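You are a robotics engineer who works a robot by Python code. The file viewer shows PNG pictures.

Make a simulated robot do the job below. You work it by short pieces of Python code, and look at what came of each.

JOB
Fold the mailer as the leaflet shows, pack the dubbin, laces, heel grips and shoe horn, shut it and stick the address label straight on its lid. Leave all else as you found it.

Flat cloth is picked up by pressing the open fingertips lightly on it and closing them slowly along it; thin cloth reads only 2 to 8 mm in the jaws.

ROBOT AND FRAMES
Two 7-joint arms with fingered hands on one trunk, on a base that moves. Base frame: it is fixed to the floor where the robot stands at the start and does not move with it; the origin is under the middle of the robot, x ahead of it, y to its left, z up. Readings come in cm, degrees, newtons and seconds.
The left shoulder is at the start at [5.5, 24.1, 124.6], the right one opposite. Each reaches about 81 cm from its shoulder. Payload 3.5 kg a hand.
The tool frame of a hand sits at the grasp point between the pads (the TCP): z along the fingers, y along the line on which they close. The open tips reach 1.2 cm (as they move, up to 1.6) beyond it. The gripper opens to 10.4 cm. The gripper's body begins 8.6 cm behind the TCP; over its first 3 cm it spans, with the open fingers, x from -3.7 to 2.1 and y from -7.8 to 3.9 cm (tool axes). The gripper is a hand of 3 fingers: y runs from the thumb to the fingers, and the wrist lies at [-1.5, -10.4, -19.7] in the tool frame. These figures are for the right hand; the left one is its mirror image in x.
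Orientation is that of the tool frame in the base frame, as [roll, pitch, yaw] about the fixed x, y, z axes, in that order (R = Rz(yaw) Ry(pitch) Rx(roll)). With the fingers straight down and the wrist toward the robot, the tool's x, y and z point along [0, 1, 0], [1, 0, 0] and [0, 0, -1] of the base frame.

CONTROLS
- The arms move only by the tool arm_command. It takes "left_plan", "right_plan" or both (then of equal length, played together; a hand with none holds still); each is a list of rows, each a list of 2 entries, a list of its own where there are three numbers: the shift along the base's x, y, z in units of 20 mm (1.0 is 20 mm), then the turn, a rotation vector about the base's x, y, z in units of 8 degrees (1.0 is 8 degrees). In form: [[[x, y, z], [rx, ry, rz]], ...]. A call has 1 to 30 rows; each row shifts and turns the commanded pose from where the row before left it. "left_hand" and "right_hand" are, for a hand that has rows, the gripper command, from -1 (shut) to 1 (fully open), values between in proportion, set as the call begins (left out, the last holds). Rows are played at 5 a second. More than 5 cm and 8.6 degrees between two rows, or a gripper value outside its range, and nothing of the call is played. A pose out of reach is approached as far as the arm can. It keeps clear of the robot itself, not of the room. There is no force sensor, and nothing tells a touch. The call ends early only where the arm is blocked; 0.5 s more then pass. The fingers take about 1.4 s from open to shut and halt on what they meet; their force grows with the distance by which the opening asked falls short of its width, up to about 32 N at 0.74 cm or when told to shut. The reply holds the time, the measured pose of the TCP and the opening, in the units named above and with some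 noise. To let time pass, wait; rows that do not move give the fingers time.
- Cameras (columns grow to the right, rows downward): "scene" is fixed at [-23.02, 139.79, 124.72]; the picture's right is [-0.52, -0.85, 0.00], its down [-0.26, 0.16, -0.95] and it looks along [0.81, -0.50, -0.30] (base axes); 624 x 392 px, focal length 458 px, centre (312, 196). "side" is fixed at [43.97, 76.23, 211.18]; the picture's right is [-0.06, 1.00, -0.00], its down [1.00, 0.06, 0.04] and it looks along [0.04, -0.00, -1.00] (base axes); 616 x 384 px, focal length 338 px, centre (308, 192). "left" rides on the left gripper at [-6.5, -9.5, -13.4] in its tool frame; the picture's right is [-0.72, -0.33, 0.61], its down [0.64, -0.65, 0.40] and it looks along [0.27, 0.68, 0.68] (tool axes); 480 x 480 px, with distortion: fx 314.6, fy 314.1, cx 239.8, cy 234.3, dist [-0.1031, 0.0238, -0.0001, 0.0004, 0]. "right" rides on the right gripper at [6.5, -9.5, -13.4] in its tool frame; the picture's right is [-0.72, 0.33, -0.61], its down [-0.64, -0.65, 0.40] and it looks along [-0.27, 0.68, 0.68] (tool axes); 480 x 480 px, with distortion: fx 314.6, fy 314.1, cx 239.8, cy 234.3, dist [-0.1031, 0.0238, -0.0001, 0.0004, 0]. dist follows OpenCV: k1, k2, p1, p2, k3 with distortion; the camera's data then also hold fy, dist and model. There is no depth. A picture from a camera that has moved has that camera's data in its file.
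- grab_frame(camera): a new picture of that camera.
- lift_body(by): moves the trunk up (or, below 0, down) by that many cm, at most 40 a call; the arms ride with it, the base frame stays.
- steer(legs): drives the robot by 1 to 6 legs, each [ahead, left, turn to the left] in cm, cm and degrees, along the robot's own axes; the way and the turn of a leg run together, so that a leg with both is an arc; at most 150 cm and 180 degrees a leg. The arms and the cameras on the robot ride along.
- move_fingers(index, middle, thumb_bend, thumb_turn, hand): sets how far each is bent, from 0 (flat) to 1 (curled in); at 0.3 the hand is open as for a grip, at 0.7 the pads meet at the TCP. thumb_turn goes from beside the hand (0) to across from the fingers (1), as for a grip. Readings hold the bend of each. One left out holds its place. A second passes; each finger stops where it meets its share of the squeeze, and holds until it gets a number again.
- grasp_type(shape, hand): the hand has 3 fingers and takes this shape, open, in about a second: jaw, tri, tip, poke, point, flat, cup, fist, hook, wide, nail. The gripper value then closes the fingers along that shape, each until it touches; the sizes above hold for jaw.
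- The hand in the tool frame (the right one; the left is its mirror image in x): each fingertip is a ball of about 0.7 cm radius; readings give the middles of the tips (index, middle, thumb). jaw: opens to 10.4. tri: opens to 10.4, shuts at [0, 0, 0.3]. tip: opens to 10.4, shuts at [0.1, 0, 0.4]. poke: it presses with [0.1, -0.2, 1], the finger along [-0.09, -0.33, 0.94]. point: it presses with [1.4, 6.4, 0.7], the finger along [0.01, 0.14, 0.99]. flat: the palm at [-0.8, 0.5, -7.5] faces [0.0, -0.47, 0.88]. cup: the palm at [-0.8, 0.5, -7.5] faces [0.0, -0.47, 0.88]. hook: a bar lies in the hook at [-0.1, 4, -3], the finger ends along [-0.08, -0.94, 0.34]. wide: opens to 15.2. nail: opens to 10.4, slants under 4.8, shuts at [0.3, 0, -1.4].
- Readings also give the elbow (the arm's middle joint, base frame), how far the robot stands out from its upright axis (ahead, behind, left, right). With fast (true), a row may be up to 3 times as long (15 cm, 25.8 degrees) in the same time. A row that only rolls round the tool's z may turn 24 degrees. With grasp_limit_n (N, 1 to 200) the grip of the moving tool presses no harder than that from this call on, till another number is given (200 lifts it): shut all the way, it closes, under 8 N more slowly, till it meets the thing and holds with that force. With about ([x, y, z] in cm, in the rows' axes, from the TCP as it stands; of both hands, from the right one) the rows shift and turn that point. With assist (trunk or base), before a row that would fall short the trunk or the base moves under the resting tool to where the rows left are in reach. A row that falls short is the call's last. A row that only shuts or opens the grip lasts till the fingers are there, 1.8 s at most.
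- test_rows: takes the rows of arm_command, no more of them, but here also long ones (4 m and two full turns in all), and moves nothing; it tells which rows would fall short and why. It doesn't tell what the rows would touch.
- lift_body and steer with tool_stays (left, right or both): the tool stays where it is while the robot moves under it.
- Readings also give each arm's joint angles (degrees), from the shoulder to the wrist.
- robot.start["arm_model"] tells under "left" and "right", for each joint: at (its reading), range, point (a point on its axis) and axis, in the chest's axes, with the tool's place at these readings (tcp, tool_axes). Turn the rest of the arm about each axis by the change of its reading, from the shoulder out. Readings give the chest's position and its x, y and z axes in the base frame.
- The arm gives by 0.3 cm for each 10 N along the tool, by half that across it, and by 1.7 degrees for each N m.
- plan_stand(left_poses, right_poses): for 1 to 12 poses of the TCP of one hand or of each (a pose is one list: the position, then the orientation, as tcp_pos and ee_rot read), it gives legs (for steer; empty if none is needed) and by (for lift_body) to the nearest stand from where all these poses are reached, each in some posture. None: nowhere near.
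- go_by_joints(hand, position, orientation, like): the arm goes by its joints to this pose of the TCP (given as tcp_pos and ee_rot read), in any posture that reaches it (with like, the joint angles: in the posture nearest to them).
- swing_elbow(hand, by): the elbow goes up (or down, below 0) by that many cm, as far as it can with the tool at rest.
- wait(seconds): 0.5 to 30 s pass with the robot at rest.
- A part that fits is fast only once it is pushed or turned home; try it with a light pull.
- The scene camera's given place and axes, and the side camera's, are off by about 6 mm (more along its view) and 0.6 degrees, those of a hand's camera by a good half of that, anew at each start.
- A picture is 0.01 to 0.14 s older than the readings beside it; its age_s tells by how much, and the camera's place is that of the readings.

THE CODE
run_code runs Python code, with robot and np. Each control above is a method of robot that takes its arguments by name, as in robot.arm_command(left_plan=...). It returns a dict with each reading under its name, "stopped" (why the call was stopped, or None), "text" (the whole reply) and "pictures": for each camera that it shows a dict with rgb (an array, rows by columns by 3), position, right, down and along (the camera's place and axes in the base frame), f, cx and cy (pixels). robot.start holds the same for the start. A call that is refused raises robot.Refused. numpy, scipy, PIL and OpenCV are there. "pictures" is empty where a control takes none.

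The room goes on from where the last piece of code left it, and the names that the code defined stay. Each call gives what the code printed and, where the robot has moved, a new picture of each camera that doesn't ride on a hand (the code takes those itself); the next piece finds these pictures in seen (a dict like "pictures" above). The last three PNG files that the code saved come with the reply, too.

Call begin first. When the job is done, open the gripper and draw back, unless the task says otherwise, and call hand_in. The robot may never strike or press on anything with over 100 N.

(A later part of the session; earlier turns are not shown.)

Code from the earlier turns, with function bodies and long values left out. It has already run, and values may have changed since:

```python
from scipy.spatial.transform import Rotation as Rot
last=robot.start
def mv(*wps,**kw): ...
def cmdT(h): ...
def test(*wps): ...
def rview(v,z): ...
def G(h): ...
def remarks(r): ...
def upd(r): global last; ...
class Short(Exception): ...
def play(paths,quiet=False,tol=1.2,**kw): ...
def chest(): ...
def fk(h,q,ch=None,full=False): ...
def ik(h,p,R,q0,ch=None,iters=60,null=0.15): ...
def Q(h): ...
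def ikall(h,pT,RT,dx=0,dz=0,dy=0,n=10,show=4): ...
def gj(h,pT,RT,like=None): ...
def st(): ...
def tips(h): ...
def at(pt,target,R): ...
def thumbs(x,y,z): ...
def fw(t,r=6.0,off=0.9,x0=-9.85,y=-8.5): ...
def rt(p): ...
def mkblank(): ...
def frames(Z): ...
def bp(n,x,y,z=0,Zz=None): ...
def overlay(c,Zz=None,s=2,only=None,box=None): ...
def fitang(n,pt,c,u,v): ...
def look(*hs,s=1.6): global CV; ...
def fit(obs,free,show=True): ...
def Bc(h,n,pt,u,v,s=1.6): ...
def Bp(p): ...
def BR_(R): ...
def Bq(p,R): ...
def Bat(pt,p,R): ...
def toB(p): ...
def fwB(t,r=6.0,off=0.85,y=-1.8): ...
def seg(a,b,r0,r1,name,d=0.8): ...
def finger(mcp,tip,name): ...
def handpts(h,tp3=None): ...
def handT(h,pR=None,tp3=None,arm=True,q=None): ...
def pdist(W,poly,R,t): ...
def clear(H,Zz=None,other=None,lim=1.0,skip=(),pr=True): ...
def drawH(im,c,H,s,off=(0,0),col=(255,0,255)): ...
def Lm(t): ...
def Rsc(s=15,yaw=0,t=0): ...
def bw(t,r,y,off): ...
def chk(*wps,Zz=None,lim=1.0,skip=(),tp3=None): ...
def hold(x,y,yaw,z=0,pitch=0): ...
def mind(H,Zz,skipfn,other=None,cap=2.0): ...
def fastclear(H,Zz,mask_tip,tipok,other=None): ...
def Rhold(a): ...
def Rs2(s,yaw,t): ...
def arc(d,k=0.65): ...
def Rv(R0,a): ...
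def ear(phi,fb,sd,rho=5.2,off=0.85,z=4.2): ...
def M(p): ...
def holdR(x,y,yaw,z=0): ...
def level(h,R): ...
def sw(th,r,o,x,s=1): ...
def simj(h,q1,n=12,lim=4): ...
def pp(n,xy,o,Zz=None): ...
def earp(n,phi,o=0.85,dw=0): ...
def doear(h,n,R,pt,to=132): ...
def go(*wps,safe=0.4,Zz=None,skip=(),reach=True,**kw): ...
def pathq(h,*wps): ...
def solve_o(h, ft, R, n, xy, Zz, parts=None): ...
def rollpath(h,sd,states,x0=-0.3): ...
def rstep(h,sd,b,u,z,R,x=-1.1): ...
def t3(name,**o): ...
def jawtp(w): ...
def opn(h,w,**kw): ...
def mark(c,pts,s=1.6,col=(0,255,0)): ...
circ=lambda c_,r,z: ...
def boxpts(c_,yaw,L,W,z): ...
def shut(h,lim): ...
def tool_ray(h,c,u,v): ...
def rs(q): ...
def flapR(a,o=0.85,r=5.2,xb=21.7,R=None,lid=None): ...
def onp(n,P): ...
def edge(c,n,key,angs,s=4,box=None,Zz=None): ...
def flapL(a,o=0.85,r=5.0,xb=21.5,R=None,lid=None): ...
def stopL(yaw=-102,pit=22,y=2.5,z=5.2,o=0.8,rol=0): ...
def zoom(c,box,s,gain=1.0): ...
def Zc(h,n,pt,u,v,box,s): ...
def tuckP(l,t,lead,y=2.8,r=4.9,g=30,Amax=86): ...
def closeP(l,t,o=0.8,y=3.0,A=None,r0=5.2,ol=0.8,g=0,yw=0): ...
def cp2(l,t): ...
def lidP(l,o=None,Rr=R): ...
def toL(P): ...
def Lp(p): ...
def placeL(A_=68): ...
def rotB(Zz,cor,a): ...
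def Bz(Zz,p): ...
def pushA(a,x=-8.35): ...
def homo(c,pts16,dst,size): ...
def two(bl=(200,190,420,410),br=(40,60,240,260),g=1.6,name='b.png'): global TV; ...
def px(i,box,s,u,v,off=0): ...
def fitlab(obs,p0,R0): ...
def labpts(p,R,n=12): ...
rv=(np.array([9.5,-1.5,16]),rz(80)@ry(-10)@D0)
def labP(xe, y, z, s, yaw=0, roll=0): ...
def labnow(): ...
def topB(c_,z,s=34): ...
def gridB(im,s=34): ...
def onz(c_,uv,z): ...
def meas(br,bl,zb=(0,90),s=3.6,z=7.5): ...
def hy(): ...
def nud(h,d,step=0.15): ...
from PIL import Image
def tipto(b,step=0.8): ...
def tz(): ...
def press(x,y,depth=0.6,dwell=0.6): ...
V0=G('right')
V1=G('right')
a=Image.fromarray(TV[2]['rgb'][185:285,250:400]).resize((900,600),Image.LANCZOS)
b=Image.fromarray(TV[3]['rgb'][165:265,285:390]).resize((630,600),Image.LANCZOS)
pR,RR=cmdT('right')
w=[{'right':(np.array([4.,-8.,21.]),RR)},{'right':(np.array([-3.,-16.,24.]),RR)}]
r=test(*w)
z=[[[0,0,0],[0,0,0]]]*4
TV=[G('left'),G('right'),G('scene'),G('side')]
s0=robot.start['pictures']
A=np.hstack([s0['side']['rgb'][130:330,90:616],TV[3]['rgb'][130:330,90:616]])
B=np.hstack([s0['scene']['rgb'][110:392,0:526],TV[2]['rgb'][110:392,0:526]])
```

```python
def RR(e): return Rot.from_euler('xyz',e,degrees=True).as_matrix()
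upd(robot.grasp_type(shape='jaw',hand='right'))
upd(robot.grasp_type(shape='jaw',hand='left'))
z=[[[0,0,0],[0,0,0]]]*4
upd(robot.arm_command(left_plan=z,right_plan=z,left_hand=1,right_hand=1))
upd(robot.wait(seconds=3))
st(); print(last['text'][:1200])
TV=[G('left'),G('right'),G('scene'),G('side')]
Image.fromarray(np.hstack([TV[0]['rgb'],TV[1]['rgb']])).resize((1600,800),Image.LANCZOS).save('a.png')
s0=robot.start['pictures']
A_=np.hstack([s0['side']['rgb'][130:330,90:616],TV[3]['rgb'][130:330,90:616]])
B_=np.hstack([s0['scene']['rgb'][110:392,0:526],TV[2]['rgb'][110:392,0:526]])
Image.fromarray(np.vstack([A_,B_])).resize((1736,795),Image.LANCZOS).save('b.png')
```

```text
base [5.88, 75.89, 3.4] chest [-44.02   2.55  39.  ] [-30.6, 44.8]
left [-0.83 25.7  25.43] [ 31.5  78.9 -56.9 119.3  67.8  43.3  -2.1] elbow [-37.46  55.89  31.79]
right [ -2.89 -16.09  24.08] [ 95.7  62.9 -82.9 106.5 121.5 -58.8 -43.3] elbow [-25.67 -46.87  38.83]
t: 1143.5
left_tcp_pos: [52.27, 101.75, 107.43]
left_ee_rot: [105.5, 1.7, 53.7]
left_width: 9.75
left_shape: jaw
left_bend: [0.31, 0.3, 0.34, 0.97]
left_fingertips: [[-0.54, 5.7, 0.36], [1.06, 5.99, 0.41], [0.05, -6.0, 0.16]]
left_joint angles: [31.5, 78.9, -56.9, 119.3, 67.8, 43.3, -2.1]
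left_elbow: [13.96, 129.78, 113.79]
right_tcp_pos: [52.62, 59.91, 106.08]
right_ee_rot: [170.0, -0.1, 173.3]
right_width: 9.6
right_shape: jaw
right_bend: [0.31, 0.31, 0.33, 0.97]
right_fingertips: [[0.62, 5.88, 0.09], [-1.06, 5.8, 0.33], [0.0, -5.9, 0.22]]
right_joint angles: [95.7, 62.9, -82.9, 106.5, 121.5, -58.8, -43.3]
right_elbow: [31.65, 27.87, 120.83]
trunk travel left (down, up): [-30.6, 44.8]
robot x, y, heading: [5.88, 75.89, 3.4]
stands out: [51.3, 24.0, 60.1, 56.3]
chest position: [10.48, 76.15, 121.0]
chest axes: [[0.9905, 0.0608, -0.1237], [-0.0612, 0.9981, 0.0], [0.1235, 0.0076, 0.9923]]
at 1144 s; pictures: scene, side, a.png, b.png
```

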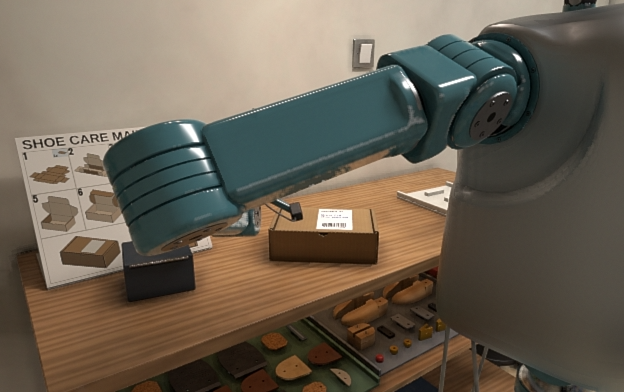

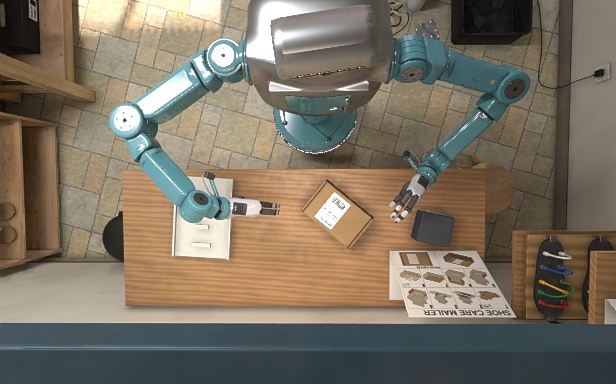

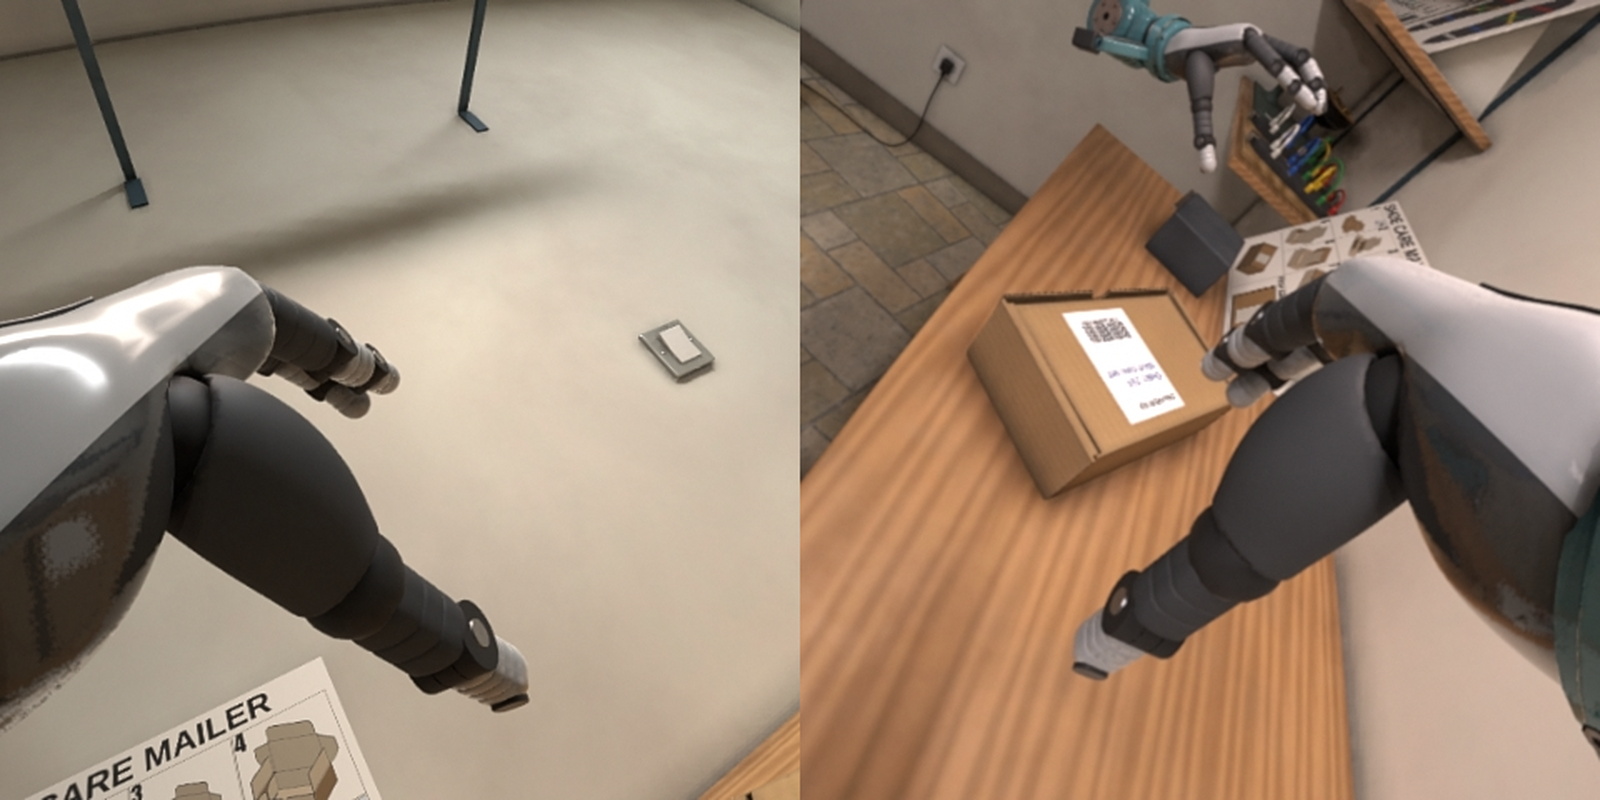

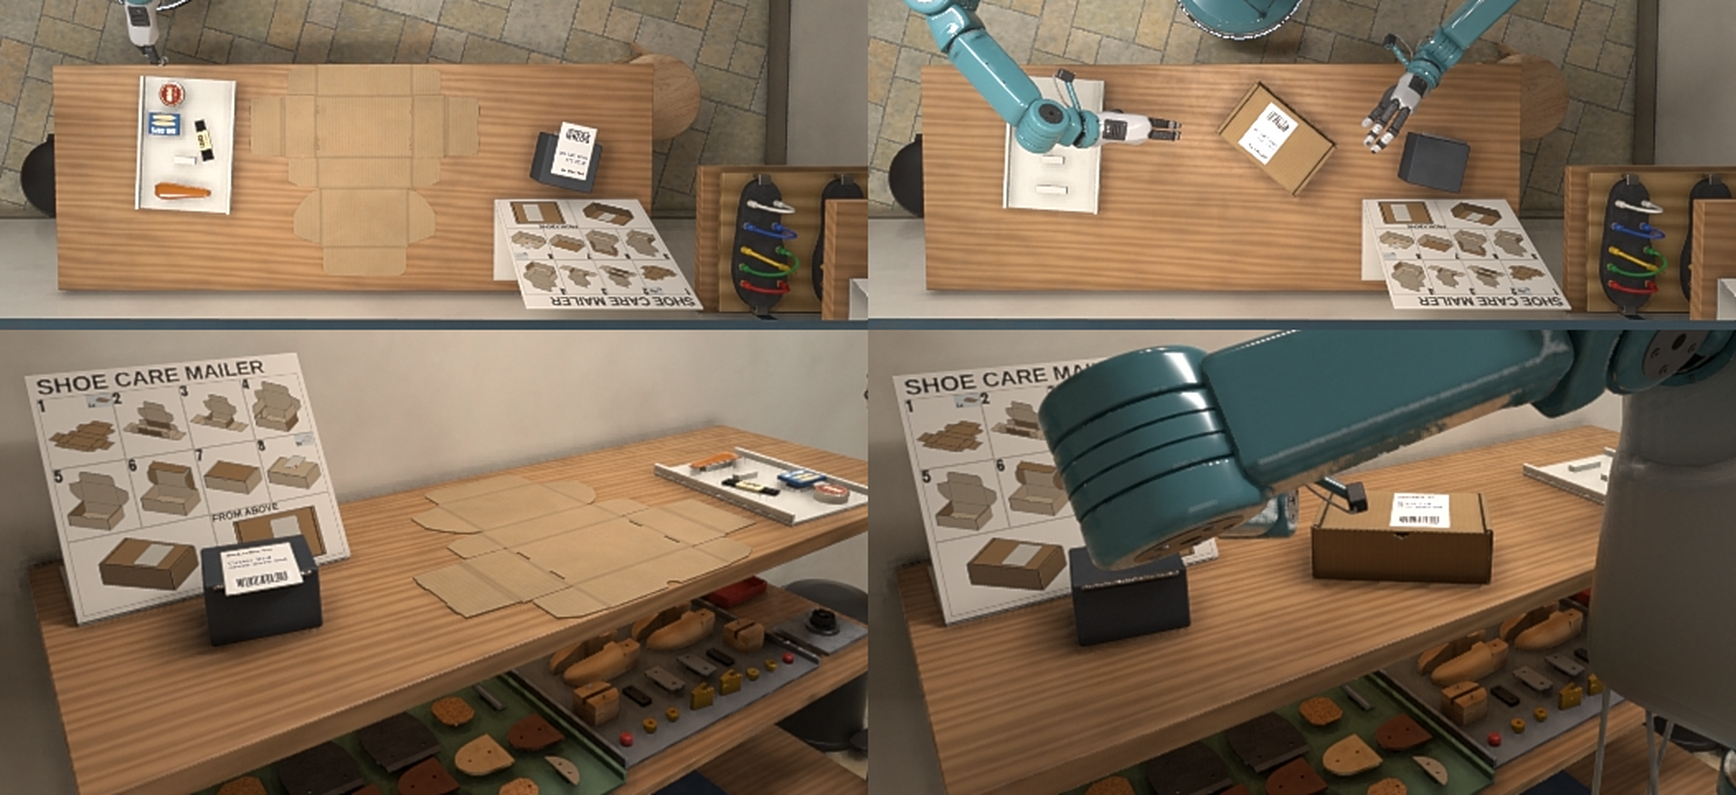

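Request:
hand_in()

```text
Handed in.
```

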